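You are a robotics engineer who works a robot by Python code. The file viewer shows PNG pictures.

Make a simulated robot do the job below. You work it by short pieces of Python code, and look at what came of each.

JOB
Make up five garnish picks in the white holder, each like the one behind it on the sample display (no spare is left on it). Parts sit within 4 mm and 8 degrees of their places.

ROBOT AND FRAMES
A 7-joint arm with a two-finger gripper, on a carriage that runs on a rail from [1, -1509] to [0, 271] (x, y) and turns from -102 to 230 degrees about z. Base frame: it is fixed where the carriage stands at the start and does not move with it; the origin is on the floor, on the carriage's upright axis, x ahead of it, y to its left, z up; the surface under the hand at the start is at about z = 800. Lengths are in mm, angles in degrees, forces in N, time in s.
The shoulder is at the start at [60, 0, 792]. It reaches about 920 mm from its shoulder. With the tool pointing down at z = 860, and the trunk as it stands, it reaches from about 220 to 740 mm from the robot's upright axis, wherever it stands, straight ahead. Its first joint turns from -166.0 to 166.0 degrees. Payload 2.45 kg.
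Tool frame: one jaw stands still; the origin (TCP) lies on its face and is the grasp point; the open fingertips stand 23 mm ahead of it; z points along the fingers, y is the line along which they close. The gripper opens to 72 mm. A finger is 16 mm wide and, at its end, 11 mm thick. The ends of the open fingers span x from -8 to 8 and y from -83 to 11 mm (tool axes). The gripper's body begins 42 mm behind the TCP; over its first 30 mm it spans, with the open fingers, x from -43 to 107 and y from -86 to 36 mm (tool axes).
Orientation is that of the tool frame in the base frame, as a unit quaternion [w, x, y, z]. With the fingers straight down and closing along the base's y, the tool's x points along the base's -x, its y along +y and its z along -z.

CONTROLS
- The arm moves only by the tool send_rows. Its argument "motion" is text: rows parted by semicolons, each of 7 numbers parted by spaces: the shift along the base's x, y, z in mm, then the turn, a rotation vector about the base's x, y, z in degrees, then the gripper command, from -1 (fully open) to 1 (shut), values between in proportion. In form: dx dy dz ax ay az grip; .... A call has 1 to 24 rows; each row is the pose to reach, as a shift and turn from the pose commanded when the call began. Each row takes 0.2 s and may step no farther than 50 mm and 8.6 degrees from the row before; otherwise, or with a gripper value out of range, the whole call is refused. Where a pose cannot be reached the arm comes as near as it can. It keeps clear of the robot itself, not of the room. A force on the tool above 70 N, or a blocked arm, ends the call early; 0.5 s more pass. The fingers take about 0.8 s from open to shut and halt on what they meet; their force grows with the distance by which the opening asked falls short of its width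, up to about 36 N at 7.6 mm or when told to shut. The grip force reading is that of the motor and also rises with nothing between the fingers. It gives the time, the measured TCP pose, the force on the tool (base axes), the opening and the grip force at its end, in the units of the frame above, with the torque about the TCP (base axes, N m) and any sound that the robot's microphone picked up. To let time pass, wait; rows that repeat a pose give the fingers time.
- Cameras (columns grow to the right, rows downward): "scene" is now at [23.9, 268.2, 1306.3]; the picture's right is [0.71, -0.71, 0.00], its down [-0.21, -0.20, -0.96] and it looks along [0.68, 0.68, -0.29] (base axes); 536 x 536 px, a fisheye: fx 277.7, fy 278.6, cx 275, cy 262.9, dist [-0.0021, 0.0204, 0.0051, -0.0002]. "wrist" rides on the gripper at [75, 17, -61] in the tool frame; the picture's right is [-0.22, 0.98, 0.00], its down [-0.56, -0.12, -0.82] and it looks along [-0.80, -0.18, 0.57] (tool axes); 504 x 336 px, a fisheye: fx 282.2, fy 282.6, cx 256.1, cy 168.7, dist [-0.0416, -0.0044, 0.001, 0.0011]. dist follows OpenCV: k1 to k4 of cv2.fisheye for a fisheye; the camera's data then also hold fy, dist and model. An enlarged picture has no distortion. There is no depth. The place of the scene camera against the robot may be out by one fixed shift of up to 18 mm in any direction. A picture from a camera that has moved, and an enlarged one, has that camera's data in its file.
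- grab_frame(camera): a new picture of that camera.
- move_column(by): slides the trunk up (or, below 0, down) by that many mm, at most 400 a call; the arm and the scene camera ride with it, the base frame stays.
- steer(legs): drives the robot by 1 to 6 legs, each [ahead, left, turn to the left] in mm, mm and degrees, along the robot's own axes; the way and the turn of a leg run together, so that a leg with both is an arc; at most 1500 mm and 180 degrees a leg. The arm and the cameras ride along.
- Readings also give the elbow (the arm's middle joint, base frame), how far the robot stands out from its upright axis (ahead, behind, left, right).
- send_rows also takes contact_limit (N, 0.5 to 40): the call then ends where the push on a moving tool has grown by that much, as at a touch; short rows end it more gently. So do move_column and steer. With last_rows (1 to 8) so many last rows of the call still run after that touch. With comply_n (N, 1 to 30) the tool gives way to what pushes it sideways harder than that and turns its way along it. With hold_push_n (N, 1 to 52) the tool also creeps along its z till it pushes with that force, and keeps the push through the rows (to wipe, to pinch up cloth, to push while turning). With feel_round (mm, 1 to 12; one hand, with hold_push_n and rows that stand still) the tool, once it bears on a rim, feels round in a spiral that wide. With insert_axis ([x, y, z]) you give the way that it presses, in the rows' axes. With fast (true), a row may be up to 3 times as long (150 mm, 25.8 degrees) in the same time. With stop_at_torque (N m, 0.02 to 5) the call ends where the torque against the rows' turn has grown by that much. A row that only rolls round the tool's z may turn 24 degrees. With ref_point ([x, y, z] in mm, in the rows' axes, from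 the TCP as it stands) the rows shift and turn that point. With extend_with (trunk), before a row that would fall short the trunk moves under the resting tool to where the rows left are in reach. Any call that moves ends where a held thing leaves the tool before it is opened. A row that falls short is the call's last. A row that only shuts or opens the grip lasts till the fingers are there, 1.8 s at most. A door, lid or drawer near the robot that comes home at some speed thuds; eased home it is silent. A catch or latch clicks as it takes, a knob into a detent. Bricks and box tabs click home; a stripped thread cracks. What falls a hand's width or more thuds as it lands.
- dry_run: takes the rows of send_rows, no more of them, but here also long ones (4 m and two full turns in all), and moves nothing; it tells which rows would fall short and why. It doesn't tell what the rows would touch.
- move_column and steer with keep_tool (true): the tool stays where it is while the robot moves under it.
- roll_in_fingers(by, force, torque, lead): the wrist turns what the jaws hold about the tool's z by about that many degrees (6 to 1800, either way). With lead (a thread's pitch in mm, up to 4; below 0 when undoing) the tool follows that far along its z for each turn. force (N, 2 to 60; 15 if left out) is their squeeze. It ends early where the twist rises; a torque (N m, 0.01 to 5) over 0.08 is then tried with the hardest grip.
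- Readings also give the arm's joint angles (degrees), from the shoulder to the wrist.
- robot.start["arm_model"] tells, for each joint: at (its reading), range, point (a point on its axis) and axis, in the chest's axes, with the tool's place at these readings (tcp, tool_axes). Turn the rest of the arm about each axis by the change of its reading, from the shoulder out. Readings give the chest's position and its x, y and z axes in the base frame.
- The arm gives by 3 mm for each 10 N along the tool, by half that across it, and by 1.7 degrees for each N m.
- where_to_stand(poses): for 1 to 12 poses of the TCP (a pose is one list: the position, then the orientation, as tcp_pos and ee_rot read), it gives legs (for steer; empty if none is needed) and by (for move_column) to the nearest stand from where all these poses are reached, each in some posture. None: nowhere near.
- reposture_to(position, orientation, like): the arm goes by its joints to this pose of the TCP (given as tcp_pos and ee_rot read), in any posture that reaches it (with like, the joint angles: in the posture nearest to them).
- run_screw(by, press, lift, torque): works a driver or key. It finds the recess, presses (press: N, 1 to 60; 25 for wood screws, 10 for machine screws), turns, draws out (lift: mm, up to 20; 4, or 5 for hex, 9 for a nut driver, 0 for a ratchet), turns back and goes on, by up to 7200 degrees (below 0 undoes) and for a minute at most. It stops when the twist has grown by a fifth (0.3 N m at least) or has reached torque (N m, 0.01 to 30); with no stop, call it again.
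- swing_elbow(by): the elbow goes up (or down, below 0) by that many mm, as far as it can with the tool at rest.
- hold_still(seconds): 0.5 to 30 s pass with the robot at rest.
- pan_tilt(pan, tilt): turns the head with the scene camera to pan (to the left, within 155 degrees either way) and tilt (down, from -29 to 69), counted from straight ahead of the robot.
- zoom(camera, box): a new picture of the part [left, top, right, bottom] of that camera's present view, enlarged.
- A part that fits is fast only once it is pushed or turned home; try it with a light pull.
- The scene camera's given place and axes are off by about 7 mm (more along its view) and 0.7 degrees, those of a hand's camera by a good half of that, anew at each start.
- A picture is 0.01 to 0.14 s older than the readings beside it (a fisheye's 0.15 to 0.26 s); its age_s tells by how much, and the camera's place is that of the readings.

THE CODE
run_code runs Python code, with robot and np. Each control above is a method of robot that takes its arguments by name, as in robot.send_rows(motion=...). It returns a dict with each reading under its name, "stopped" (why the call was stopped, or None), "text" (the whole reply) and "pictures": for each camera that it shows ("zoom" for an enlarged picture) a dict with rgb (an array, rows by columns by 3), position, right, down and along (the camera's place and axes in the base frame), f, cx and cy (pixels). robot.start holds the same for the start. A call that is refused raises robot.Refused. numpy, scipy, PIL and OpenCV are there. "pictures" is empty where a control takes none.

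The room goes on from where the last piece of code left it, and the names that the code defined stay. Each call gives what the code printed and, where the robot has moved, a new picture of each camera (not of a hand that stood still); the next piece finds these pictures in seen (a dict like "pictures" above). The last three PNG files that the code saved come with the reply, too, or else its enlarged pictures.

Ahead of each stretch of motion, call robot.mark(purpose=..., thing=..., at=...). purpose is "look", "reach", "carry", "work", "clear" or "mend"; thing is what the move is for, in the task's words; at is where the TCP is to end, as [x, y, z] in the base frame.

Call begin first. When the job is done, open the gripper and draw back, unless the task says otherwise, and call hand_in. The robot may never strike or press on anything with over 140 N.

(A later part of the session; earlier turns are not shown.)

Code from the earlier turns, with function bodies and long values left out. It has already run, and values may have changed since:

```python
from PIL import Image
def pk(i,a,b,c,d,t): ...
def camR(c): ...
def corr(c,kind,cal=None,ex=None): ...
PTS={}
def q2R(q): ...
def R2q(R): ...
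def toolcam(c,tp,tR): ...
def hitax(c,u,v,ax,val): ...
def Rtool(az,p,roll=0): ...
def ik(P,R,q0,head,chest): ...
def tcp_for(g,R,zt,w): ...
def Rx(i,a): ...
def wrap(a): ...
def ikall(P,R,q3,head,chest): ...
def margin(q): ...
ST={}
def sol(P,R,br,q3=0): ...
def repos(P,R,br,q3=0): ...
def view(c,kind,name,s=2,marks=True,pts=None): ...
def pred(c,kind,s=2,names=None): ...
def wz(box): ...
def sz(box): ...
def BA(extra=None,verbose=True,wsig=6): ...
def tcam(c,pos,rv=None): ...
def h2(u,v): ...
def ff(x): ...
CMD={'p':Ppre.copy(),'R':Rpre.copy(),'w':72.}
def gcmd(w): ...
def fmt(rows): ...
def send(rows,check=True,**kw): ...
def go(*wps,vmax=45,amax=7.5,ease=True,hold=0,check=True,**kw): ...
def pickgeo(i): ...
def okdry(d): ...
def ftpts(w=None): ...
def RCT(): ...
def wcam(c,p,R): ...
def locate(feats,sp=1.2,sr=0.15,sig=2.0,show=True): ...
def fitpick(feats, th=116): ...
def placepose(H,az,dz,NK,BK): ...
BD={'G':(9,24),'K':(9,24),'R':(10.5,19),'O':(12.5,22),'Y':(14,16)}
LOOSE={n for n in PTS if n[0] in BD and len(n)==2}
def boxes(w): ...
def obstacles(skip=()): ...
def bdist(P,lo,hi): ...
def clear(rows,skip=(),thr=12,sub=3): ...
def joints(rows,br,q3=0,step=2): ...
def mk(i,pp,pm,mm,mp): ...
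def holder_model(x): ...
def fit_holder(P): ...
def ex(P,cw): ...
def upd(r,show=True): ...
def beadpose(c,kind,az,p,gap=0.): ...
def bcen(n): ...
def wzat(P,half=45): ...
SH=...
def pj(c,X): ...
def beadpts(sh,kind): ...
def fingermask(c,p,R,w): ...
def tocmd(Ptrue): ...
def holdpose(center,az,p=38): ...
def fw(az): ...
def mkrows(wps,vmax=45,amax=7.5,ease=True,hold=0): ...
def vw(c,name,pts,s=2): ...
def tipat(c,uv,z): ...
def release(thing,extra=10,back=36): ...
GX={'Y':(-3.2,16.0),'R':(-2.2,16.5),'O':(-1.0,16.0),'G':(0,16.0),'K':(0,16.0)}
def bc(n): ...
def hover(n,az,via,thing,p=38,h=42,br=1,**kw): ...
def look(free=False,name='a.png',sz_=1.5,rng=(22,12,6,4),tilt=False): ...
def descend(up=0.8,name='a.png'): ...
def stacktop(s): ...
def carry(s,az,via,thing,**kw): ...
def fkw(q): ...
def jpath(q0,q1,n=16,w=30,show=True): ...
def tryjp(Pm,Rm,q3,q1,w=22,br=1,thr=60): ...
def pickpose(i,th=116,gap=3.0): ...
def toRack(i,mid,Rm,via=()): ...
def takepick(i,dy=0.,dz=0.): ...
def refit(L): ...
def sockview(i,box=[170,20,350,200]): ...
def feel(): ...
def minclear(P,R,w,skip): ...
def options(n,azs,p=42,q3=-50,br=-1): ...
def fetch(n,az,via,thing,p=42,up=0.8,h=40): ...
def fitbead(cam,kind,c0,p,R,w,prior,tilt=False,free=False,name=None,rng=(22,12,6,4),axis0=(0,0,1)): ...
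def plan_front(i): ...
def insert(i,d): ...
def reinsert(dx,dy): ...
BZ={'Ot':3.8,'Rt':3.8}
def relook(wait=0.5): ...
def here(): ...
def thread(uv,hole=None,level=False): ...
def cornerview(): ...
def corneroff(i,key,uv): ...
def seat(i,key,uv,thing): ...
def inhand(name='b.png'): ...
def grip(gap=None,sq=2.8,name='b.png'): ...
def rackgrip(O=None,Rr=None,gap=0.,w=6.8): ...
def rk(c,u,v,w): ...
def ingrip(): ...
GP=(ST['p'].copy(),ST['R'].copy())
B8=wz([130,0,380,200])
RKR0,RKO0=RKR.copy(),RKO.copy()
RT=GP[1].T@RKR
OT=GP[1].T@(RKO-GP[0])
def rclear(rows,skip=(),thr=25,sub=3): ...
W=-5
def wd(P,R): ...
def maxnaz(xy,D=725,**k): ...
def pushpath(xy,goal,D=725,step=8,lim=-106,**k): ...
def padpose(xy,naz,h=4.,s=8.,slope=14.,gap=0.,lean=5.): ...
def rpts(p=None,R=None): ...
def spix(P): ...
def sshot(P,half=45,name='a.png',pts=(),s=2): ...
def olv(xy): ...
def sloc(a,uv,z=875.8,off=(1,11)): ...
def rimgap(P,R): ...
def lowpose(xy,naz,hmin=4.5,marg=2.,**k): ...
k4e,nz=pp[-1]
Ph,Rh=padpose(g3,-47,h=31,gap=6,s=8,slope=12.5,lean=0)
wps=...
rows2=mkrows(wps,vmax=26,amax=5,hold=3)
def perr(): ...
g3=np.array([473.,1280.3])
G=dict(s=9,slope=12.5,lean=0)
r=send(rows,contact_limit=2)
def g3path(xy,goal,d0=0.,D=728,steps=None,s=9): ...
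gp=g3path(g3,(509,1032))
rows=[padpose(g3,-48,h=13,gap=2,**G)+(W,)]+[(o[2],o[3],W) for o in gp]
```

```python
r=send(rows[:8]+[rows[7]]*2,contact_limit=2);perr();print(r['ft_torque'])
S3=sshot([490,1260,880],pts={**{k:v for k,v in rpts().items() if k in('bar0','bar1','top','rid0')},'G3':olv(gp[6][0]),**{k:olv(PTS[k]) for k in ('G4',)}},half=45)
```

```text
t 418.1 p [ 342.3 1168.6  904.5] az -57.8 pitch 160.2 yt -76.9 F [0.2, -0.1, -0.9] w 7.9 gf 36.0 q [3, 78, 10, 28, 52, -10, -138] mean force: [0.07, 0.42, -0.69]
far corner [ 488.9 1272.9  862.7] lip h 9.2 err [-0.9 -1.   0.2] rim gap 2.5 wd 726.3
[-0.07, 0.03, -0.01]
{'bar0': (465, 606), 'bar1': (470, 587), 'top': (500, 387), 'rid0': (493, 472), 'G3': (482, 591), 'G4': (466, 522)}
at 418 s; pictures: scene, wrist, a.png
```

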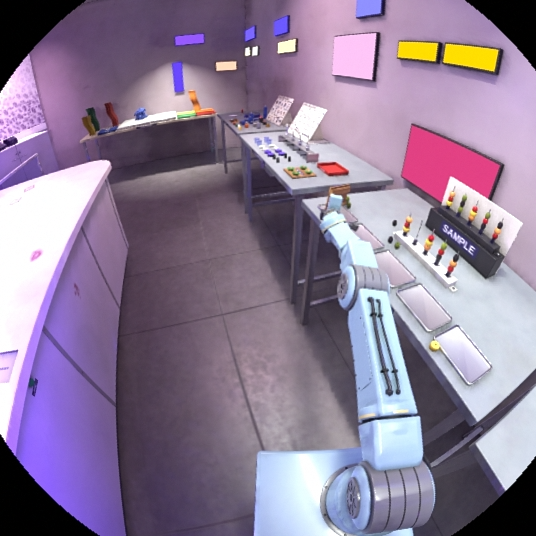

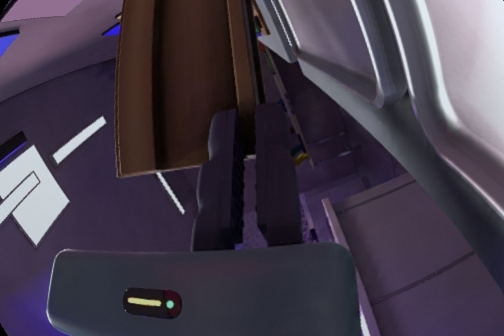

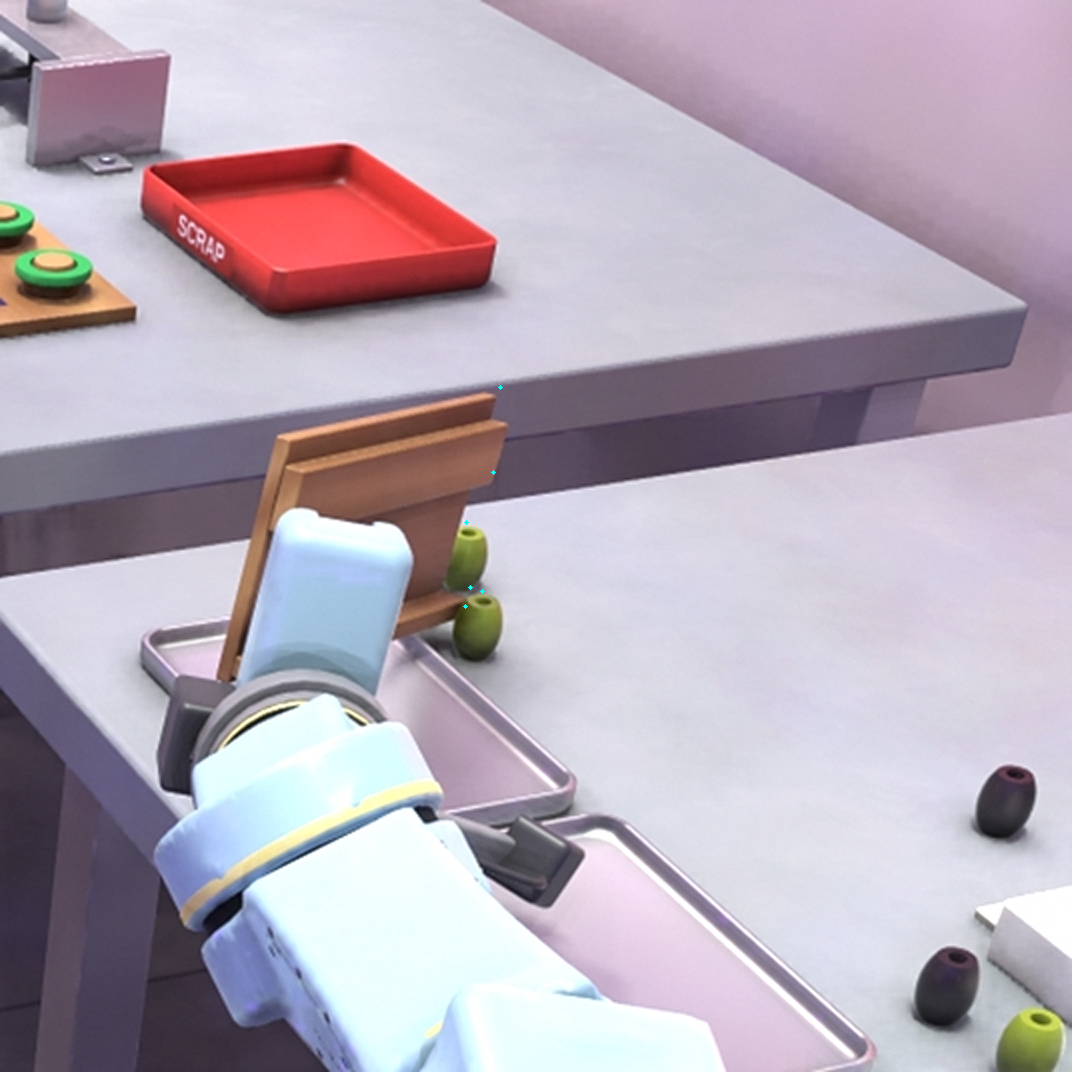

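```python
k=sloc(S3,(483,601),off=(2,10));print(k)
gp=g3path(k[:2],(509,1032),d0=24,s=9.5);print([(int(o[0][0]),int(o[0][1]),int(o[1]),float(o[4])) for o in gp])
rows=[(o[2],o[3],W) for o in gp[1:]]
r=send(rows[:10]+[rows[9]]*2,contact_limit=2.5);perr()
S3=sshot([520,1160,880],pts={**{k:v for k,v in rpts().items() if k in('bar0','bar1','top','rid0')},'G3':olv(gp[10][0]),**{k:olv(PTS[k]) for k in ('G4','K3')}},half=45)
```

```text
[ 486.7 1260.9  875.8]
[(486, 1260, -57, 9.0), (492, 1252, -60, 7.5), (497, 1243, -62, 6.0), (501, 1234, -64, 5.5), (505, 1225, -66, 5.5), (509, 1216, -68, 5.5), (513, 1207, -70, 5.5), (516, 1197, -72, 5.5), (519, 1188, -74, 5.5), (522, 1178, -77, 5.5), (524, 1169, -79, 5.5), (526, 1159, -81, 5.5), (528, 1149, -83, 5.5), (529, 1139, -85, 5.5), (530, 1129, -87, 5.5), (530, 1119, -89, 5.5), (530, 1109, -91, 5.5), (530, 1099, -93, 5.5), (530, 1089, -94, 5.5), (529, 1079, -96, 5.5), (528, 1069, -98, 5.5), (526, 1059, -100, 5.5), (525, 1049, -102, 5.5), (522, 1040, -104, 5.5), (520, 1030, -104, 5.5)]
t 420.7 p [ 357.9 1140.1  904.9] az -60.3 pitch 130.9 yt -74.8 F [-0.9, 0.3, -0.8] w 7.9 gf 35.9 q [-1, 77, 8, 27, 96, -36, -164] mean force: [-0.2, -0.13, -0.88]
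far corner [ 532.1 1180.1  858.6] lip h 3.6 err [-0.1 -0.  -1.9] rim gap 9.1 wd 727.2
{'bar0': (477, 603), 'bar1': (484, 584), 'top': (531, 384), 'rid0': (516, 468), 'G3': (487, 580), 'G4': (269, 426), 'K3': (798, 656)}
at 421 s; pictures: scene, wrist, a.png
```

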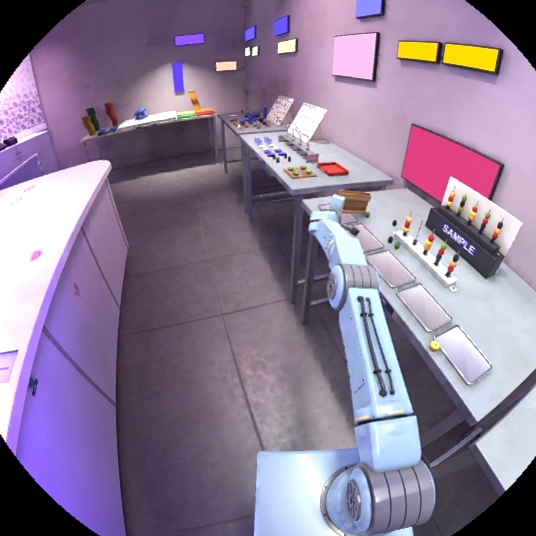

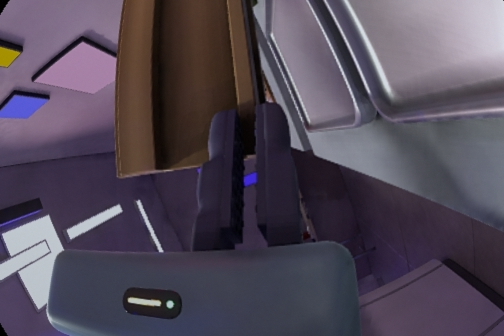

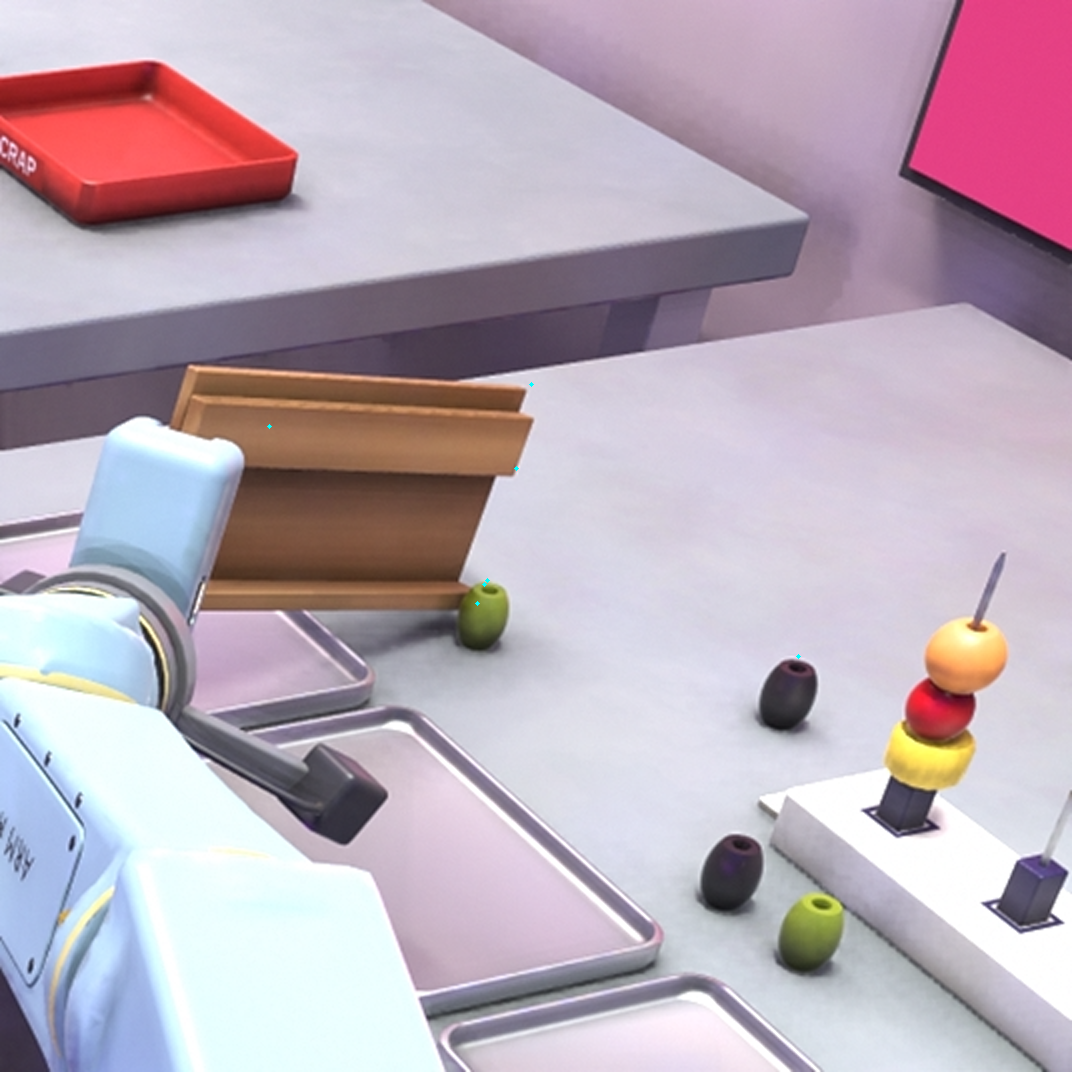

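```python
k=sloc(S3,(489,590),off=(0,11));print(k)
pp=pushpath(k[:2],(508,1030),728,step=10,lim=-112,s=9.5,h=5);print([(int(p[0]),int(p[1]),int(n)) for p,n in pp])
rows=[padpose(p,n,s=9.5,h=5.3)+(W,) for p,n in pp[1:]];clear(rows,thr=15);rclear(rows,thr=20)
r=send(rows[:9]+[rows[8]]*2,contact_limit=2.5);perr()
S3=sshot([520,1080,880],pts={**{k:v for k,v in rpts().items() if k in('bar0','bar1','top','rid0')},'G3':olv(pp[9][0]),**{k:olv(PTS[k]) for k in ('K4','K3')}},half=45);print(pp[9])
```

```text
[ 526.  1169.4  875.8]
[(525, 1169, -78), (527, 1159, -81), (529, 1149, -83), (530, 1139, -85), (531, 1129, -87), (532, 1119, -89), (532, 1109, -90), (532, 1099, -92), (531, 1089, -94), (530, 1079, -96), (529, 1069, -98), (528, 1060, -100), (526, 1050, -102), (524, 1040, -103), (521, 1030, -103)]
clearance {('cam', 'rimL3'): (9.2, 9)}
rack clearance {'table': (5.3, 13, 'base'), 'rimR4': (10.9, 0, 'base'), 'rimN4': (13.5, 5, 'base'), 'rimR3': (12.8, 13, 'base'), 'rimF3': (13.8, 7, 'base')}
t 423.1 p [ 363.4 1101.5  905.2] az -76.7 pitch 128.5 yt -75.1 F [0.6, 0.8, -0.8] w 7.9 gf 36.0 q [-3, 76, 7, 30, 104, -58, -153] mean force: [-0.42, -0.28, -0.62]
far corner [ 541.8 1087.   859.8] lip h 4.7 err [ 0.4 -1.3 -0.5] rim gap 13.4 wd 726.1
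{'bar0': (516, 605), 'bar1': (525, 586), 'top': (600, 384), 'rid0': (572, 470), 'G3': (514, 583), 'K4': (613, 722), 'K3': (672, 552)}
(array([ 530.8, 1079.9]), np.float64(-96.5))
at 423 s; pictures: scene, wrist, a.png
```

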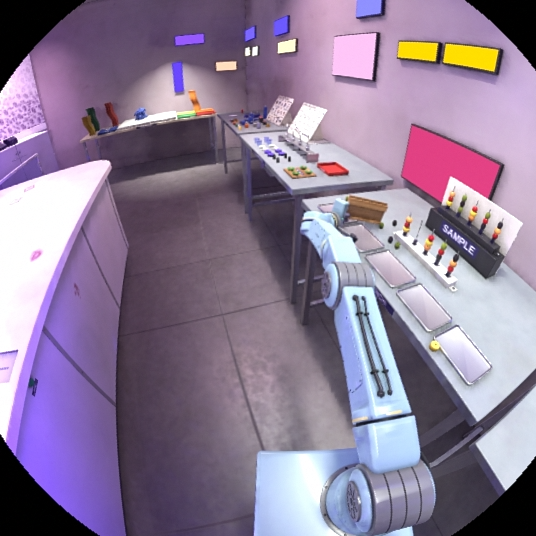

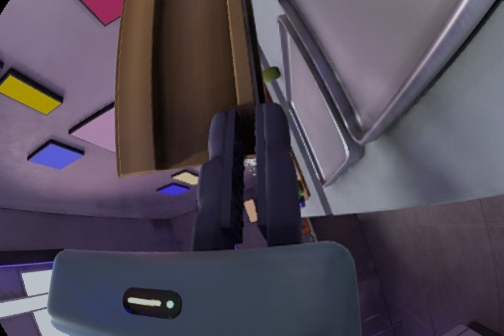

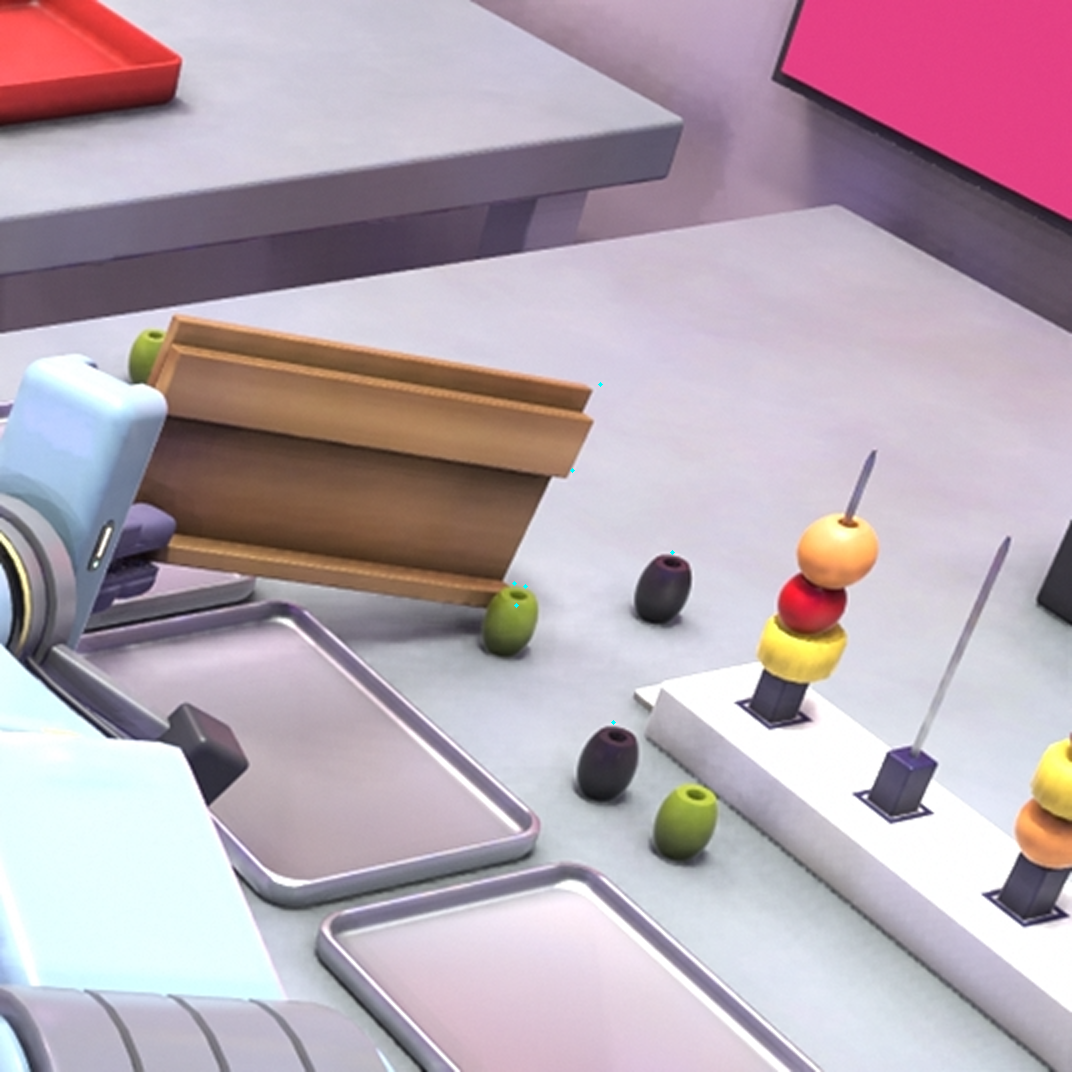

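```python
k=sloc(S3,(518,595),off=(0,11));print(k)
pp=pushpath(k[:2],(500,1022),728,step=10,lim=-112,s=9.5,h=5);print([(int(p[0]),int(p[1]),int(n)) for p,n in pp])
rows=[padpose(p,n,s=9.5,h=5.3)+(W,) for p,n in pp[1:]];clear(rows,thr=15);rclear(rows,thr=25)
r=send(rows+[rows[-1]]*2,contact_limit=2.5);perr()
PTS['G3'][:2]=pp[-1][0];g3e,nz=pp[-1]
S3=sshot([520,1020,880],pts={**{k:v for k,v in rpts().items() if k in('bar0','bar1','top','rid0')},**{k:olv(PTS[k]) for k in ('G3','G2','K4','K3')}},half=45);print(pp[-1])
```

```text
[ 531.4 1078.5  875.8]
[(531, 1078, -96), (530, 1068, -98), (528, 1058, -100), (526, 1048, -102), (524, 1039, -104), (522, 1029, -105), (519, 1019, -105)]
clearance {('cam', 'rimL3'): (9.2, 0)}
rack clearance {'table': (5.3, 5, 'base'), 'rimR3': (12.7, 5, 'base'), 'rimF3': (15.1, 0, 'base'), 'tab': (21.8, 5, 'bar'), 'holder': (19.3, 5, 'bar')}
t 425.1 p [ 358.9 1066.6  904.2] az -86.6 pitch 130.8 yt -75.0 F [0.2, 0.1, -0.7] w 7.9 gf 36.3 q [-4, 72, 6, 39, 108, -70, -142] mean force: [-0.06, 0.12, -0.67]
far corner [ 532.8 1024.9  858.2] lip h 3.2 err [ 1.4 -1.4 -2.1] rim gap 11.2 wd 713.2
{'bar0': (495, 610), 'bar1': (506, 592), 'top': (597, 391), 'rid0': (562, 477), 'G3': (488, 584), 'G2': (592, 691), 'K4': (511, 636), 'K3': (568, 469)}
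(array([ 519.6, 1019.7]), np.float64(-105.75))
at 425 s; pictures: scene, wrist, a.png
```

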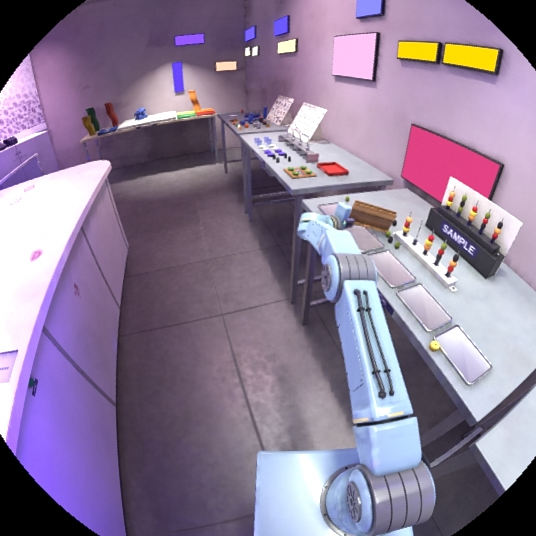

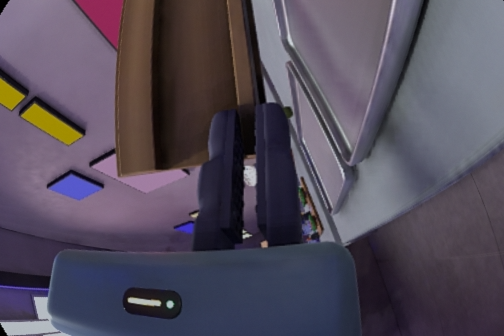

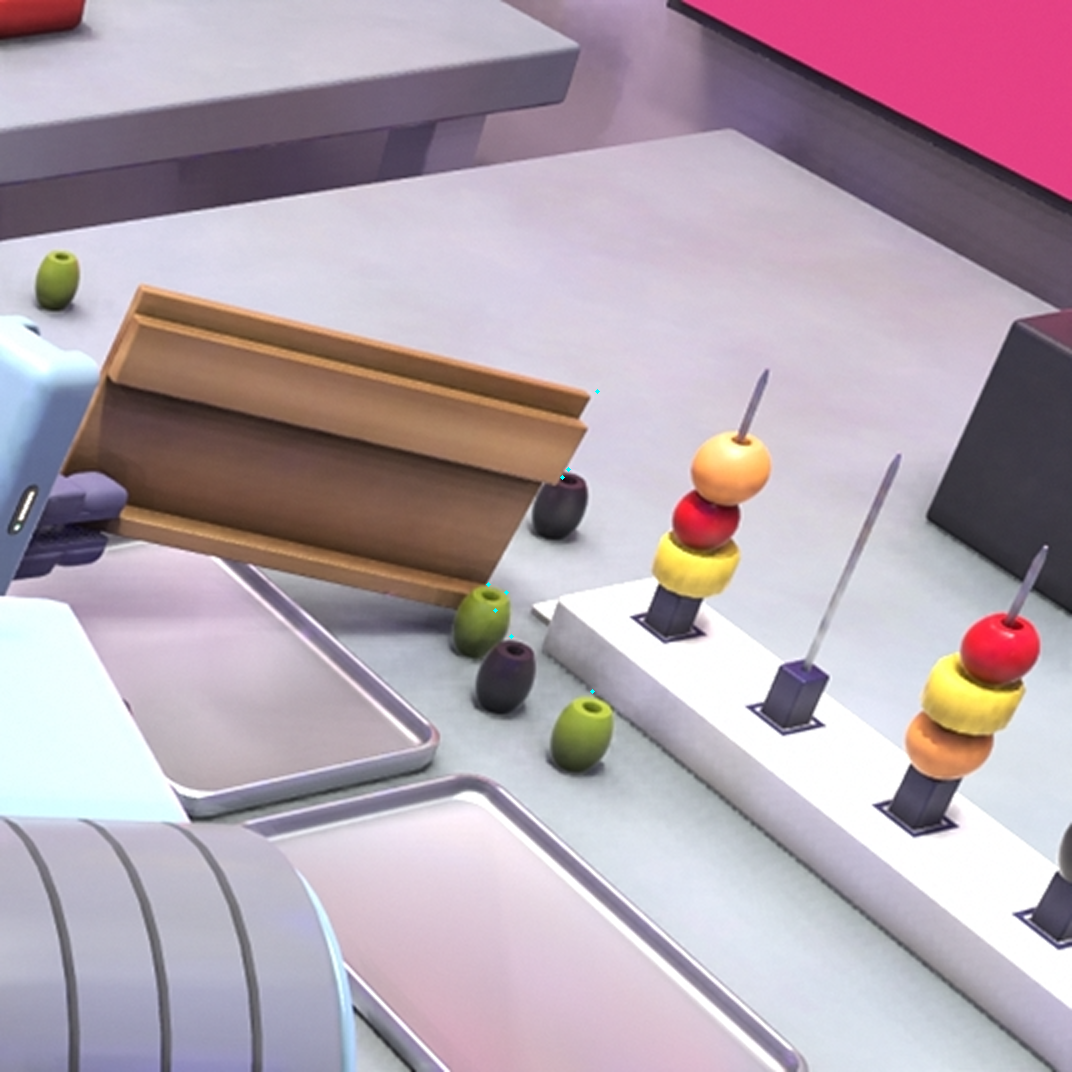

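```python
for n,uv in dict(G2=(592,706),K4=(517,650),G3=(490,594)).items():
    PTS[n][:2]=sloc(S3,uv,off=(-2,12))[:2];print(n,PTS[n])
Rt2=padpose((0,0),-33,lean=0)[1]
wps=[padpose(g3e,nz,s=4,h=9,gap=4)+(W,),padpose(g3e,nz+4,s=-12,h=50,gap=10)+(W,),(np.array([290,950,1005]),padpose((0,0),-66)[1],W),(np.array([228,814,1028]),Rt2,W)]
rows2=mkrows(wps,vmax=36,amax=7,hold=0);print(len(rows2));clear(rows2,thr=25);rclear(rows2,thr=40)
robot.mark(purpose='carry',thing='empty pick rack, back to its place',at=GP[0].tolist())
r=send(rows2)
r=upd(robot.move_column(by=62));print(r['chest position'],r['elbow'],min(v[2] for v in rpts().values()))
assert min(v[2] for v in rpts().values())>1020
r=upd(robot.steer(legs=[[0,0,-32.5]]));print(r['robot x, y, heading'],r['elbow'],r['chest position'])
CMD.update(p=ST['p'].copy(),R=ST['R'].copy())
Pp=GP[0]-RKR0[:,1]*1.4;Rp=GP[1]
wps=[(np.array([550,550,1072]),Rtool(78,13,72),W),(np.array([635,500,1015]),Rtool(97,20,35),W),(np.array([696,493,932]),Rtool(108,29,3),W),(Pp+[0,0,14],Rp,W)]
rows=mkrows(wps,vmax=36,amax=7,hold=2);print(len(rows));clear(rows,thr=45);rclear(rows,thr=70);print(robot.dry_run(motion=fmt(rows))['text'])
```

```text
G2 [509.5 947.7 873.6]
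K4 [507.1 985.5 874.4]
G3 [ 521.6 1020.1  873.3]
15
clearance {('cam', 'table'): (21.8, 0), ('cam', 'rimL3'): (24.6, 0), ('cam', 'rimN3'): (24.6, 0)}
rack clearance {'G3': (1.2, 0, 'bar'), 'holder': (22.0, 0, 'bar'), 'table': (7.7, 0, 'base'), 'rimR3': (14.5, 0, 'base'), 'tab': (24.7, 0, 'bar'), 'K4': (38.1, 0, 'bar')}
t 428.6 p [ 227.4  810.8 1027.8] az -33.6 pitch 159.0 yt -75.7 F [-0.1, 0.0, -0.6] w 7.9 gf 36.0 q [42, 21, 34, 129, -25, -51, -58]
t 429.9 p [ 227.8  812.3 1089.4] az -33.6 pitch 159.0 yt -75.7 F [-0.3, 0.2, -1.5] w 7.9 gf 35.9 q [44, 22, 35, 129, -25, -51, -59]
[-1.1, 266.6, 1006.1] [170.2, 427.2, 1372.0] 1040.8808414548798
t 432.0 p [ 490.7  594.4 1089.5] az -67.2 pitch 159.1 yt -75.9 F [-0.7, -0.7, -1.3] w 7.9 gf 35.7 q [44, 22, 35, 129, -25, -51, -59]
[-1.5, 266.9, 37.0] [231.4, 305.9, 1371.2] [-1.1, 266.7, 1006.1]
24
clearance {('wrist', 'post6'): (25.3, 20), ('wrist', 'post5'): (29.4, 23), ('wrist', 'post7'): (36.8, 23), ('fix', 'table'): (21.5, 23), ('mov', 'table'): (21.6, 23), ('cube', 'table'): (26.2, 21), ('block', 'table'): (44.8, 21), ('ring', 'table'): (43.7, 21)}
rack clearance {'H5': (65.4, 15, 'base'), 'H5b': (66.4, 16, 'base'), 'table': (14.0, 23, 'base'), 'holder': (56.7, 20, 'base')}
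every row is in reach
at 432 s; pictures: scene, wrist
```

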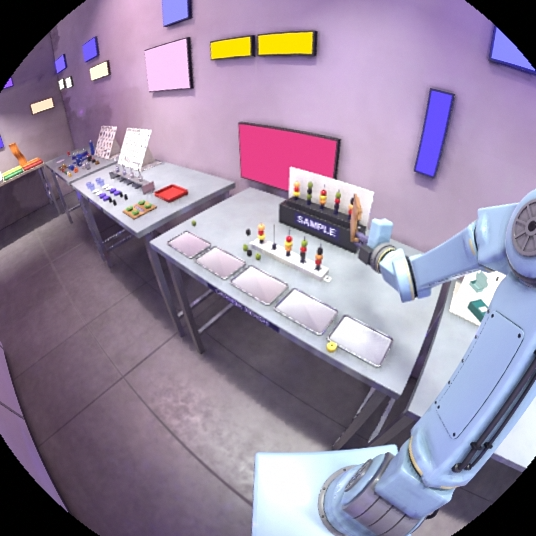

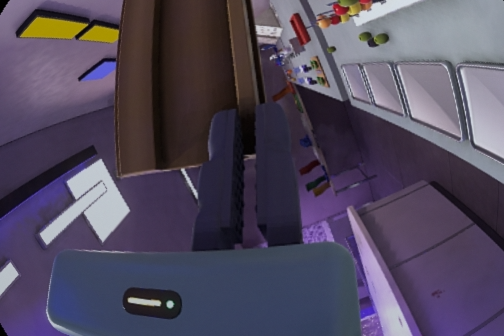

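```python
r=send(rows)
def rlow():
    O=ST['p']+ST['R']@OT;Rr=ST['R']@RT;c=np.array([O+Rr@np.array([u,v,0]) for u in (0,180) for v in (-3.2,86.5)]);print('rack underside heights',(c[:,2]-850.4).round(1),'origin off',(O-RKO0).round(1));return c[:,2].min()-850.4
h=rlow();B11=wz([130,0,380,200]);Image.fromarray(np.hstack([B8['rgb'],B11['rgb']])).save('a.png')
```

```text
t 436.8 p [706.2 495.5 891. ] az 109.3 pitch 32.2 yt 0.1 F [-0.9, 0.2, -1.6] w 7.9 gf 35.4 q [39, 74, 19, 41, -111, -102, -82] mean force: [0.29, -0.26, -1.08]
rack underside heights [14.1 13.6 13.6 13.1] origin off [ 0.4  2.2 14.1]
at 437 s; pictures: scene, wrist, a.png
```

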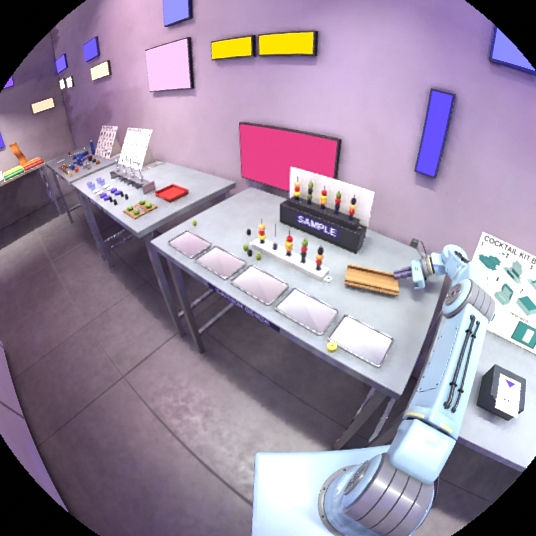

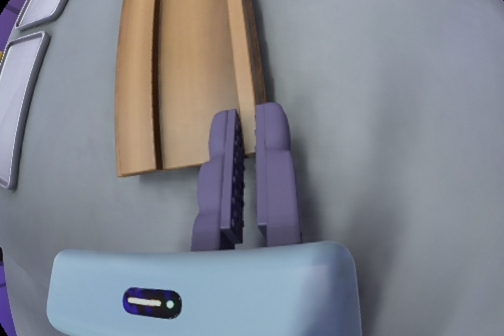

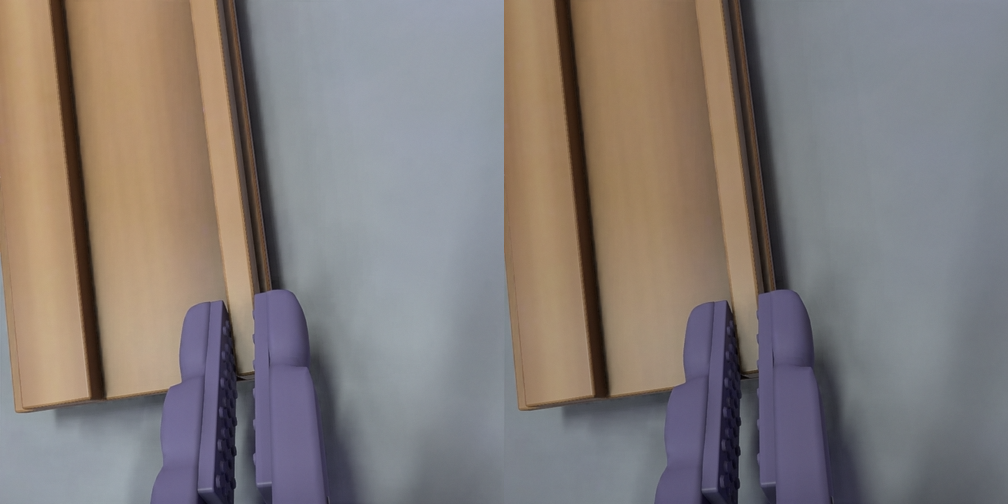

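```python
P0=CMD['p']+[-.2,-1.0,0];R0=CMD['R']
r=send([(P0+[0,0,-d],R0,W) for d in (4,8,10.5,12,13,13.7,14.2,14.2)],contact_limit=2,check=False);rlow();print(r['ft_torque'])
P0=CMD['p'].copy();R0=CMD['R'];y=R0[:,1]
robot.mark(purpose='clear',thing='empty pick rack',at=(P0+y*3+[0,0,26]).tolist())
send([(P0,R0,11),(P0+y*1.5+[0,0,.5],R0,15),(P0+y*3+[0,0,3],R0,17),(P0+y*3+[0,0,12],R0,19),(P0+y*3+[0,0,26],R0,22)],check=False)
A1b=sz([335,250,425,320]);Image.fromarray(A1b['rgb']).save('a.png')
```

```text
t 438.6 p [706.  491.1 877. ] az 109.2 pitch 32.2 yt -0.0 F [-0.2, -1.2, 0.2] w 7.9 gf 36.3 q [39, 76, 19, 40, -111, -101, -83]
rack underside heights [ 0.1 -0.2 -0.4 -0.7] origin off [ 0.1 -2.2  0.1]
[-0.05, -0.06, -0.01]
t 440.1 p [708.9 492.5 902.4] az 109.4 pitch 32.0 yt -0.5 F [0.4, 0.8, -0.5] w 21.9 gf 0.0 q [39, 74, 20, 39, -110, -104, -79]
at 440 s; pictures: scene, wrist, a.png
```

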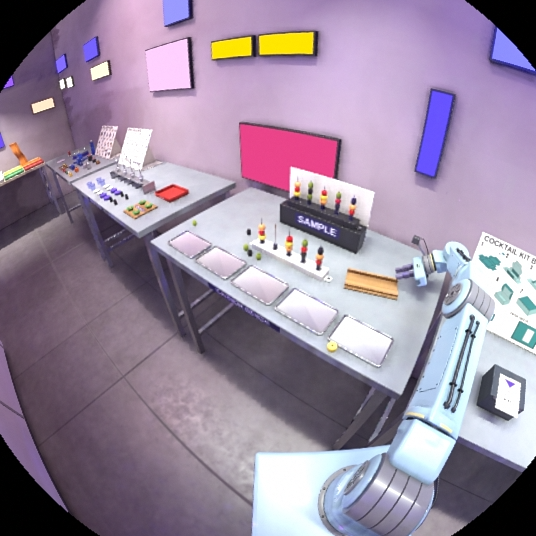

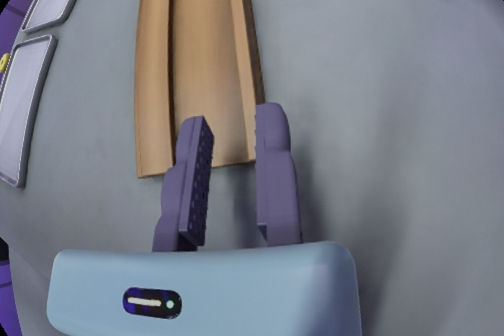

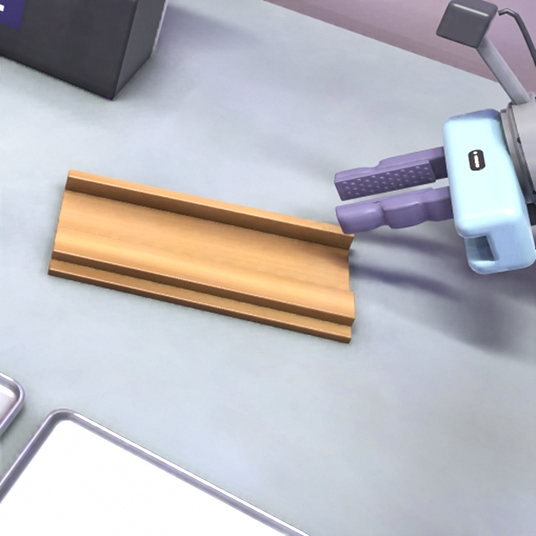

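```python
print(GX,BZ,SH)
for p_ in (38,40):
    print('pitch',p_);options('G2',(10,25,40,55,65),p=p_,q3=-20)
L0=set(LOOSE);LOOSE.discard('G2')
for p_ in (38,):
    options('K4',(25,35,45,55,65),p=p_,q3=-20)
LOOSE.discard('K4')
for p_ in (34,36,38,40):
    print('pitch',p_);options('G3',(45,50,55,60,65),p=p_,q3=-20)
LOOSE.update(L0)
for p_ in (36,38,40):
  for az in (-10,-5,0,5,10,15,20):
    o=[]
    for lv in range(3):
        P,R=beadpose([569.6,921.2,893.9+12.7+25.4*lv],'G',az,p_,0)
        o.append((minclear(P,R,19,('H2','table')),minclear(P+R[:,1]*4.2,R,29,('H2','table'))[0]))
    q,e=sol(P,R,-1,-40);print(p_,az,o,q.round(0)[3:].astype(int).tolist())
```

```text
{'Y': (-3.2, 16.0), 'R': (-2.2, 16.5), 'O': (-1.0, 16.0), 'G': (0, 16.0), 'K': (0, 16.0)} {'Ot': 3.8, 'Rt': 6.0} {'Y': [13.1, 8.5, 11.25, 3.2], 'R': [10.53, 9.2, 6.3, 3.3], 'O': [12.1, 11.0, 5.8, 3.3], 'G': [9.5, 12.7, 6.2, 3.22], 'K': [9.5, 12.7, 6.2, 3.22]}
pitch 38
G2 10 (-1.3, 'mov/K4') [56, 145, -40, 102] 0
G2 25 (-1.7, 'mov/K4') [66, 128, -20, 97] 0
G2 40 (3.3, 'mov/K4') [71, 74, -3, 132] 0
G2 55 (5.3, 'cube/rimR2') [72, -61, -15, -99] 0
G2 65 (6.2, 'fix/holder') [70, -68, -26, -94] 0
pitch 40
G2 10 (-1.3, 'mov/K4') [55, 150, -41, 98] 0
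G2 25 (-1.8, 'mov/K4') [65, 138, -21, 88] 0
G2 40 (3.1, 'mov/K4') [70, 157, -3, 49] 0
G2 55 (7.0, 'fix/holder') [70, -75, -15, -85] 0
G2 65 (6.2, 'fix/holder') [68, -77, -25, -86] 0
K4 25 (5.3, 'cube/rimF2') [54, 146, -27, 84] 0
K4 35 (5.3, 'cube/rimF2') [59, 146, -14, 71] 0
K4 45 (5.3, 'cube/rimF2') [61, -159, -5, 3] 0
K4 55 (5.3, 'cube/rimR2') [61, -90, -12, -69] 0
K4 65 (6.0, 'cam/H1') [59, -83, -23, -77] 0
pitch 34
G3 45 (0.0, 'fix/holder') [48, 178, -8, 29] 0
G3 50 (0.0, 'fix/holder') [49, -134, -7, -22] 0
G3 55 (0.0, 'fix/holder') [49, -104, -11, -53] 0
G3 60 (-0.0, 'cam/H1b') [48, -94, -16, -64] 0
G3 65 (-2.4, 'cam/H1b') [46, -90, -22, -68] 0
pitch 36
G3 45 (0.0, 'fix/holder') [47, -174, -12, 23] 0
G3 50 (0.0, 'fix/holder') [47, -144, -11, -11] 0
G3 55 (0.0, 'fix/holder') [47, -119, -14, -37] 0
G3 60 (-0.9, 'cam/H1b') [46, -106, -18, -51] 0
G3 65 (-1.9, 'cam/H1b') [44, -99, -24, -58] 0
pitch 38
G3 45 (0.0, 'fix/holder') [44, -169, -16, 21] 0
G3 50 (0.0, 'fix/holder') [45, -148, -15, -4] 0
G3 55 (0.0, 'fix/holder') [45, -128, -17, -26] 0
G3 60 (-1.2, 'cam/H1b') [44, -115, -21, -41] 0
G3 65 (-0.7, 'cam/H1b') [42, -108, -25, -49] 0
pitch 40
G3 45 (0.0, 'fix/holder') [42, -166, -20, 20] 0
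G3 50 (0.0, 'fix/holder') [43, -150, -19, 0] 0
G3 55 (-0.2, 'cam/H1b') [42, -135, -20, -18] 0
G3 60 (-0.7, 'cam/H1b') [41, -123, -24, -32] 0
G3 65 (0.0, 'fix/holder') [39, -115, -28, -40] 0
36 -10 [((18.5, 'block/H1b'), 16.7), ((23.0, 'block/H1'), 17.8), ((25.9, 'mov/H1b'), 20.5)] [12, -168, -84, 100]
36 -5 [((21.5, 'cam/H3'), 17.4), ((23.2, 'fix/H3b'), 18.5), ((25.6, 'mov/H1b'), 20.1)] [31, -175, -66, 92]
36 0 [((17.8, 'cam/H3'), 16.3), ((23.4, 'fix/H3b'), 18.7), ((25.3, 'mov/H1b'), 19.7)] [40, -179, -55, 86]
36 5 [((14.5, 'cam/H3'), 12.8), ((23.2, 'fix/H3b'), 18.5), ((25.3, 'mov/H1b'), 19.7)] [47, 179, -46, 80]
36 10 [((12.3, 'cam/H3'), 10.5), ((22.8, 'fix/H3b'), 18.0), ((25.6, 'mov/H1b'), 20.2)] [52, 178, -38, 73]
36 15 [((11.5, 'cam/H3'), 10.1), ((21.6, 'block/H3'), 17.5), ((26.2, 'mov/H1b'), 21.0)] [56, 180, -30, 65]
36 20 [((12.6, 'cam/H3'), 11.8), ((16.7, 'block/H3'), 14.5), ((26.7, 'fix/H3b'), 21.9)] [59, -176, -24, 54]
38 -10 [((17.8, 'block/H1b'), 16.7), ((21.4, 'block/H1'), 17.8), ((25.9, 'mov/H1b'), 20.5)] [12, -165, -85, 99]
38 -5 [((19.6, 'cam/H3'), 17.4), ((23.2, 'fix/H3b'), 18.5), ((25.6, 'mov/H1b'), 20.0)] [29, -172, -68, 91]
38 0 [((16.2, 'cam/H3'), 14.6), ((23.4, 'fix/H3b'), 18.7), ((25.3, 'mov/H1b'), 19.7)] [39, -175, -57, 84]
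38 5 [((13.6, 'cam/H3'), 11.7), ((23.2, 'fix/H3b'), 18.5), ((25.4, 'mov/H1b'), 19.8)] [45, -177, -48, 78]
38 10 [((12.3, 'cam/H3'), 10.5), ((22.8, 'fix/H3b'), 18.0), ((25.7, 'mov/H1b'), 20.3)] [50, -177, -40, 70]
38 15 [((12.7, 'cam/H3'), 11.3), ((20.3, 'block/H3'), 17.5), ((26.2, 'mov/H1b'), 21.1)] [54, -175, -33, 61]
38 20 [((12.9, 'block/H3b'), 11.3), ((15.6, 'block/H3'), 13.3), ((26.7, 'mov/H1b'), 22.0)] [58, -170, -27, 50]
40 -10 [((17.2, 'block/H1b'), 16.7), ((19.9, 'block/H1'), 17.8), ((25.8, 'mov/H1b'), 20.4)] [12, -163, -85, 98]
40 -5 [((17.7, 'cam/H3'), 16.3), ((23.2, 'fix/H3b'), 18.5), ((25.5, 'mov/H1b'), 19.9)] [26, -168, -71, 90]
40 0 [((14.8, 'cam/H3'), 13.1), ((23.4, 'fix/H3b'), 18.7), ((25.3, 'mov/H1b'), 19.7)] [37, -172, -59, 83]
40 5 [((13.1, 'cam/H3'), 11.2), ((23.2, 'fix/H3b'), 18.5), ((25.4, 'mov/H1b'), 19.8)] [43, -173, -50, 75]
40 10 [((12.9, 'cam/H3'), 11.2), ((22.8, 'fix/H3b'), 18.1), ((25.8, 'mov/H1b'), 20.4)] [49, -173, -42, 67]
40 15 [((14.2, 'cam/H3'), 13.0), ((19.2, 'block/H3'), 17.0), ((26.3, 'mov/H1b'), 21.2)] [53, -171, -36, 58]
40 20 [((12.5, 'block/H3b'), 10.8), ((14.7, 'block/H3'), 12.3), ((26.8, 'mov/H1b'), 22.0)] [56, -166, -30, 47]
at 440 s; pictures: none, as the robot has not moved
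```

```python
KP={'G2':beadpose(bc('G2'),'G',50,40,4),'G2h':beadpose(bc('G2')+[0,0,60],'G',50,40,4),'K4':beadpose(bc('K4'),'K',40,40,4),'G3':beadpose(bc('G3'),'G',26,39,3),
    'H2lo':beadpose([569.6,921.2,906],'G',5,40,0),'H2hi':beadpose([550,921.2,1005],'G',5,40,0),'H2_20':beadpose([569.6,921.2,960],'G',20,40,0)}
for k,(P,R) in KP.items():
    print(k,P.round(0))
    for q3 in (-80,-40,0,30):
        o,e=ikall(P,R,q3,ST['head'],ST['chest']);print('   ',[x.round(0).astype(int).tolist() for x in o],round(e,1))
```

```text
G2 [512. 930. 873.]
    [[-48, 86, -80, 71, -45, -52, -40], [-48, 86, -80, 71, 107, 52, 113]] 0.0
    [[-37, 67, -40, 71, -70, -23, -67], [-37, 67, -40, 71, 99, 23, 101]] 0.0
    [[-17, 60, 0, 71, 76, -4, 108], [-17, 60, 0, 71, -105, 4, -74]] 0.0
    [[-2, 64, 30, 71, 81, -23, 92], [-2, 64, 30, 71, -110, 23, -100]] 0.0
G2h [512. 930. 933.]
    [[-48, 80, -80, 70, -53, -54, -36], [-48, 80, -80, 70, 99, 54, 115]] 0.0
    [[-37, 61, -40, 70, -86, -23, -53], [-37, 61, -40, 70, 82, 23, 115]] 0.0
    [[-17, 55, 0, 70, 148, -7, 38], [-17, 55, 0, 70, -36, 7, -145]] 0.0
    [[-2, 59, 30, 70, 98, -24, 77], [-2, 59, 30, 70, -94, 24, -115]] 0.0
K4 [506. 967. 873.]
    [[-47, 87, -80, 59, -69, -41, -14], [-47, 87, -80, 59, 90, 41, 145]] 0.0
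    [[-38, 71, -40, 59, -123, -16, -8], [-38, 71, -40, 59, 49, 16, 164]] 0.0
    [[-22, 65, 0, 59, 122, -18, 79], [-22, 65, 0, 59, -67, 18, -111]] 0.0
    [[-9, 69, 30, 59, 96, -35, 91], [-9, 69, 30, 59, -103, 35, -107]] 0.0
G3 [ 516. 1003.  873.]
    [[-38, 89, -80, 30, -111, -45, 43], [-38, 89, -80, 30, 45, 45, -160]] 0.0
    [[-34, 81, -40, 30, -166, -38, 58], [-34, 81, -40, 30, -6, 38, -141]] 0.0
    [[-25, 78, 0, 30, 143, -43, 78], [-25, 78, 0, 30, -60, 43, -125]] 0.0
    [[-18, 80, 30, 30, 113, -52, 86], [-18, 80, 30, 30, -95, 52, -122]] 0.0
H2lo [558. 911. 916.]
    [[-41, 84, -80, 46, -118, -52, 56], [-41, 84, -80, 46, 34, 52, -152]] 0.0
    [[-34, 72, -40, 46, -176, -45, 78], [-34, 72, -40, 46, -19, 45, -126]] 0.0
    [[-21, 68, 0, 46, 138, -55, 100], [-21, 68, 0, 46, -71, 55, -109]] 0.0
    [[-11, 70, 30, 46, 114, -69, 110], [-11, 70, 30, 46, -104, 69, -108]] 0.0
H2hi [ 539.  911. 1015.]
    [[-43, 75, -80, 45, -121, -60, 56], [-43, 75, -80, 45, 27, 60, -156]] 0.0
    [[-35, 64, -40, 45, -173, -54, 75], [-35, 64, -40, 45, -21, 54, -133]] 0.0
    [[-22, 60, 0, 45, 146, -62, 95], [-22, 60, 0, 45, -68, 62, -119]] 0.0
    [[-12, 62, 30, 45, 123, -75, 105], [-12, 62, 30, 45, -99, 75, -117]] 0.0
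H2_20 [561. 908. 970.]
    [[-43, 78, -80, 56, -100, -45, 20], [-43, 78, -80, 56, 56, 45, 177]] 0.0
    [[-34, 63, -40, 56, -166, -30, 47], [-34, 63, -40, 56, -1, 30, -148]] 0.0
    [[-19, 58, 0, 56, 137, -39, 83], [-19, 58, 0, 56, -64, 39, -117]] 0.0
    [[-6, 61, 30, 56, 112, -54, 95], [-6, 61, 30, 56, -96, 54, -113]] 0.0
at 440 s; pictures: none, as the robot has not moved
```

```python
def tryhover(n,az,via,p=40,h=40,thr=30,**kw):
    k=n[0];Pb,R=beadpose(bc(n),k,az,p,4.5);w=2*BD[k][0]+10
    rows=mkrows([(np.array(v[0],float),Rtool(*v[1:]),w) for v in via]+[(Pb+[0,0,h+25],R,w),(Pb+[0,0,h],R,w)],hold=2,**kw)
    ext=rows+[(Pb+[0,0,h/2],R,w),(Pb,R,w)];print(len(rows));clear(ext,skip=(n,'table'),thr=thr);print(robot.dry_run(motion=fmt(ext[-24:]))['text']);return ext
via=[([680,500,960],104,34),([540,570,1010],82,38),([450,720,1005],62,40),([470,870,975],54,40)]
for az in (48,52,56):
    ext=tryhover('G2',az,via,vmax=45)
joints(ext,1,20,3);joints(ext,-1,20,3)
```

```text
20
clearance {('wrist', 'post6'): (27.5, 0), ('fix', 'holder'): (7.7, 21), ('cam', 'H2'): (5.0, 21), ('fix', 'H2'): (27.9, 21), ('mov', 'K4'): (6.8, 21), ('mov', 'rimR3'): (12.5, 21), ('mov', 'rimN3'): (12.5, 21), ('cube', 'rimR2'): (7.0, 21), ('mov', 'rimR2'): (17.6, 21), ('mov', 'rimF2'): (17.6, 21), ('block', 'rimR2'): (26.4, 21), ('block', 'rimF2'): (25.9, 21), ('block', 'rimN3'): (24.0, 21), ('ring', 'rimR2'): (27.7, 21)}
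every row is in reach
20
clearance {('wrist', 'post6'): (27.5, 0), ('fix', 'holder'): (7.0, 21), ('cam', 'H2'): (6.2, 21), ('fix', 'H2'): (28.1, 20), ('mov', 'K4'): (8.6, 21), ('mov', 'rimR3'): (12.7, 21), ('mov', 'rimN3'): (12.7, 21), ('mov', 'rimR2'): (15.8, 21), ('mov', 'rimF2'): (15.8, 21), ('cube', 'rimR2'): (6.8, 21), ('block', 'rimR2'): (26.5, 21), ('block', 'rimF2'): (24.0, 21), ('block', 'rimN3'): (25.8, 21), ('ring', 'rimR2'): (28.7, 21)}
every row is in reach
20
clearance {('wrist', 'post6'): (27.5, 0), ('cam', 'H2'): (7.2, 21), ('fix', 'holder'): (6.5, 21), ('fix', 'H2'): (28.7, 20), ('mov', 'K4'): (10.2, 21), ('mov', 'rimR3'): (13.3, 21), ('mov', 'rimN3'): (13.3, 21), ('mov', 'rimR2'): (14.2, 21), ('mov', 'rimF2'): (14.2, 21), ('cube', 'rimR2'): (6.9, 21), ('block', 'holder'): (28.3, 21), ('block', 'rimR2'): (25.7, 21), ('block', 'rimF2'): (23.7, 21), ('block', 'rimN3'): (29.0, 21), ('ring', 'rimR2'): (27.9, 21)}
every row is in reach
0 [40. 71. 20. 45.  7. 99. 37.] 0.0
3 [41. 47. 20. 83. 30. 68. 46.] 0.0
6 [ 32.  31.  20. 110.  64.  39.  49.] 0.0
9 [ 13.  28.  20. 115. 125.  15.  26.] 0.0
12 [  -1.   40.   20.   96. -130.    9.  -66.] 0.0
15 [  -6.   57.   20.   70.  -66.   12. -134.] 0.0
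18 [  -6.   59.   20.   70.  -78.   11. -122.] 0.0
21 [  -6.   62.   20.   70. -101.   10.  -99.] 0.0
21 [  -6.   62.   20.   70. -101.   10.  -99.] 0.0
0 [  40.   71.   20.   45. -112.  -99.  -82.] 0.0
3 [  41.   47.   20.   83. -113.  -68.  -97.] 0.0
6 [  32.   31.   20.  110.  -96.  -39. -111.] 0.0
9 [  13.   28.   20.  115.  -48.  -15. -146.] 0.0
12 [ -1.  40.  20.  96.  54.  -9. 119.] 0.0
15 [ -6.  57.  20.  70. 120. -12.  51.] 0.0
18 [ -6.  59.  20.  70. 107. -11.  63.] 0.0
21 [ -6.  62.  20.  70.  84. -10.  86.] 0.0
21 [ -6.  62.  20.  70.  84. -10.  86.] 0.0
at 440 s; pictures: scene, wrist
```

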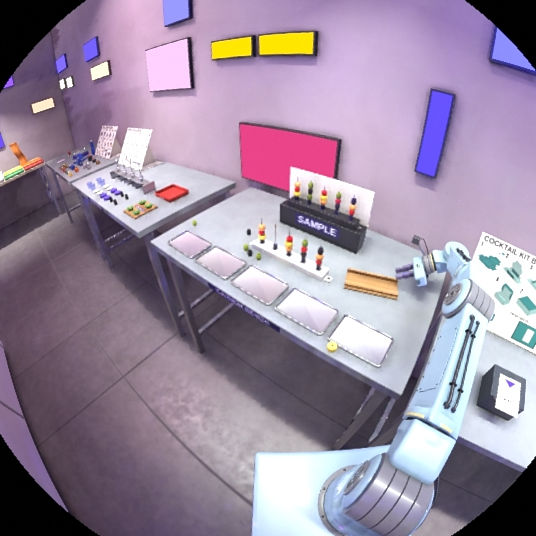

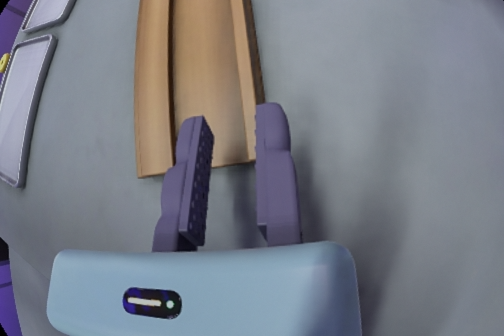

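```python
hover('G2',54,via,'green olive for the second pick (bottom)',p=40,br=1,h=40,vmax=45)
c0=bc('G2');c=look(name='a.png')
```

```text
clearance {('fix', 'holder'): (6.7, 21), ('cam', 'H2'): (6.7, 21), ('mov', 'K4'): (9.4, 21), ('cube', 'rimR2'): (6.8, 21)}
t 444.3 p [513.9 930.4 913.9] az 53.9 pitch 40.0 yt -0.0 F [-0.3, -0.4, -0.3] w 29.2 gf 0.0 q [-14, 57, 5, 70, -40, 4, -146] mean force: [0.05, 0.01, 0.06]
fit [508.69, 946.76, 863.7] tilt [0.0, 0.0]   n 34 24 inl 1.0
 moved [-0.8 -0.9  0.6] tool [-31.5 -13.9  40.2]
at 444 s; pictures: scene, wrist, a.png
```

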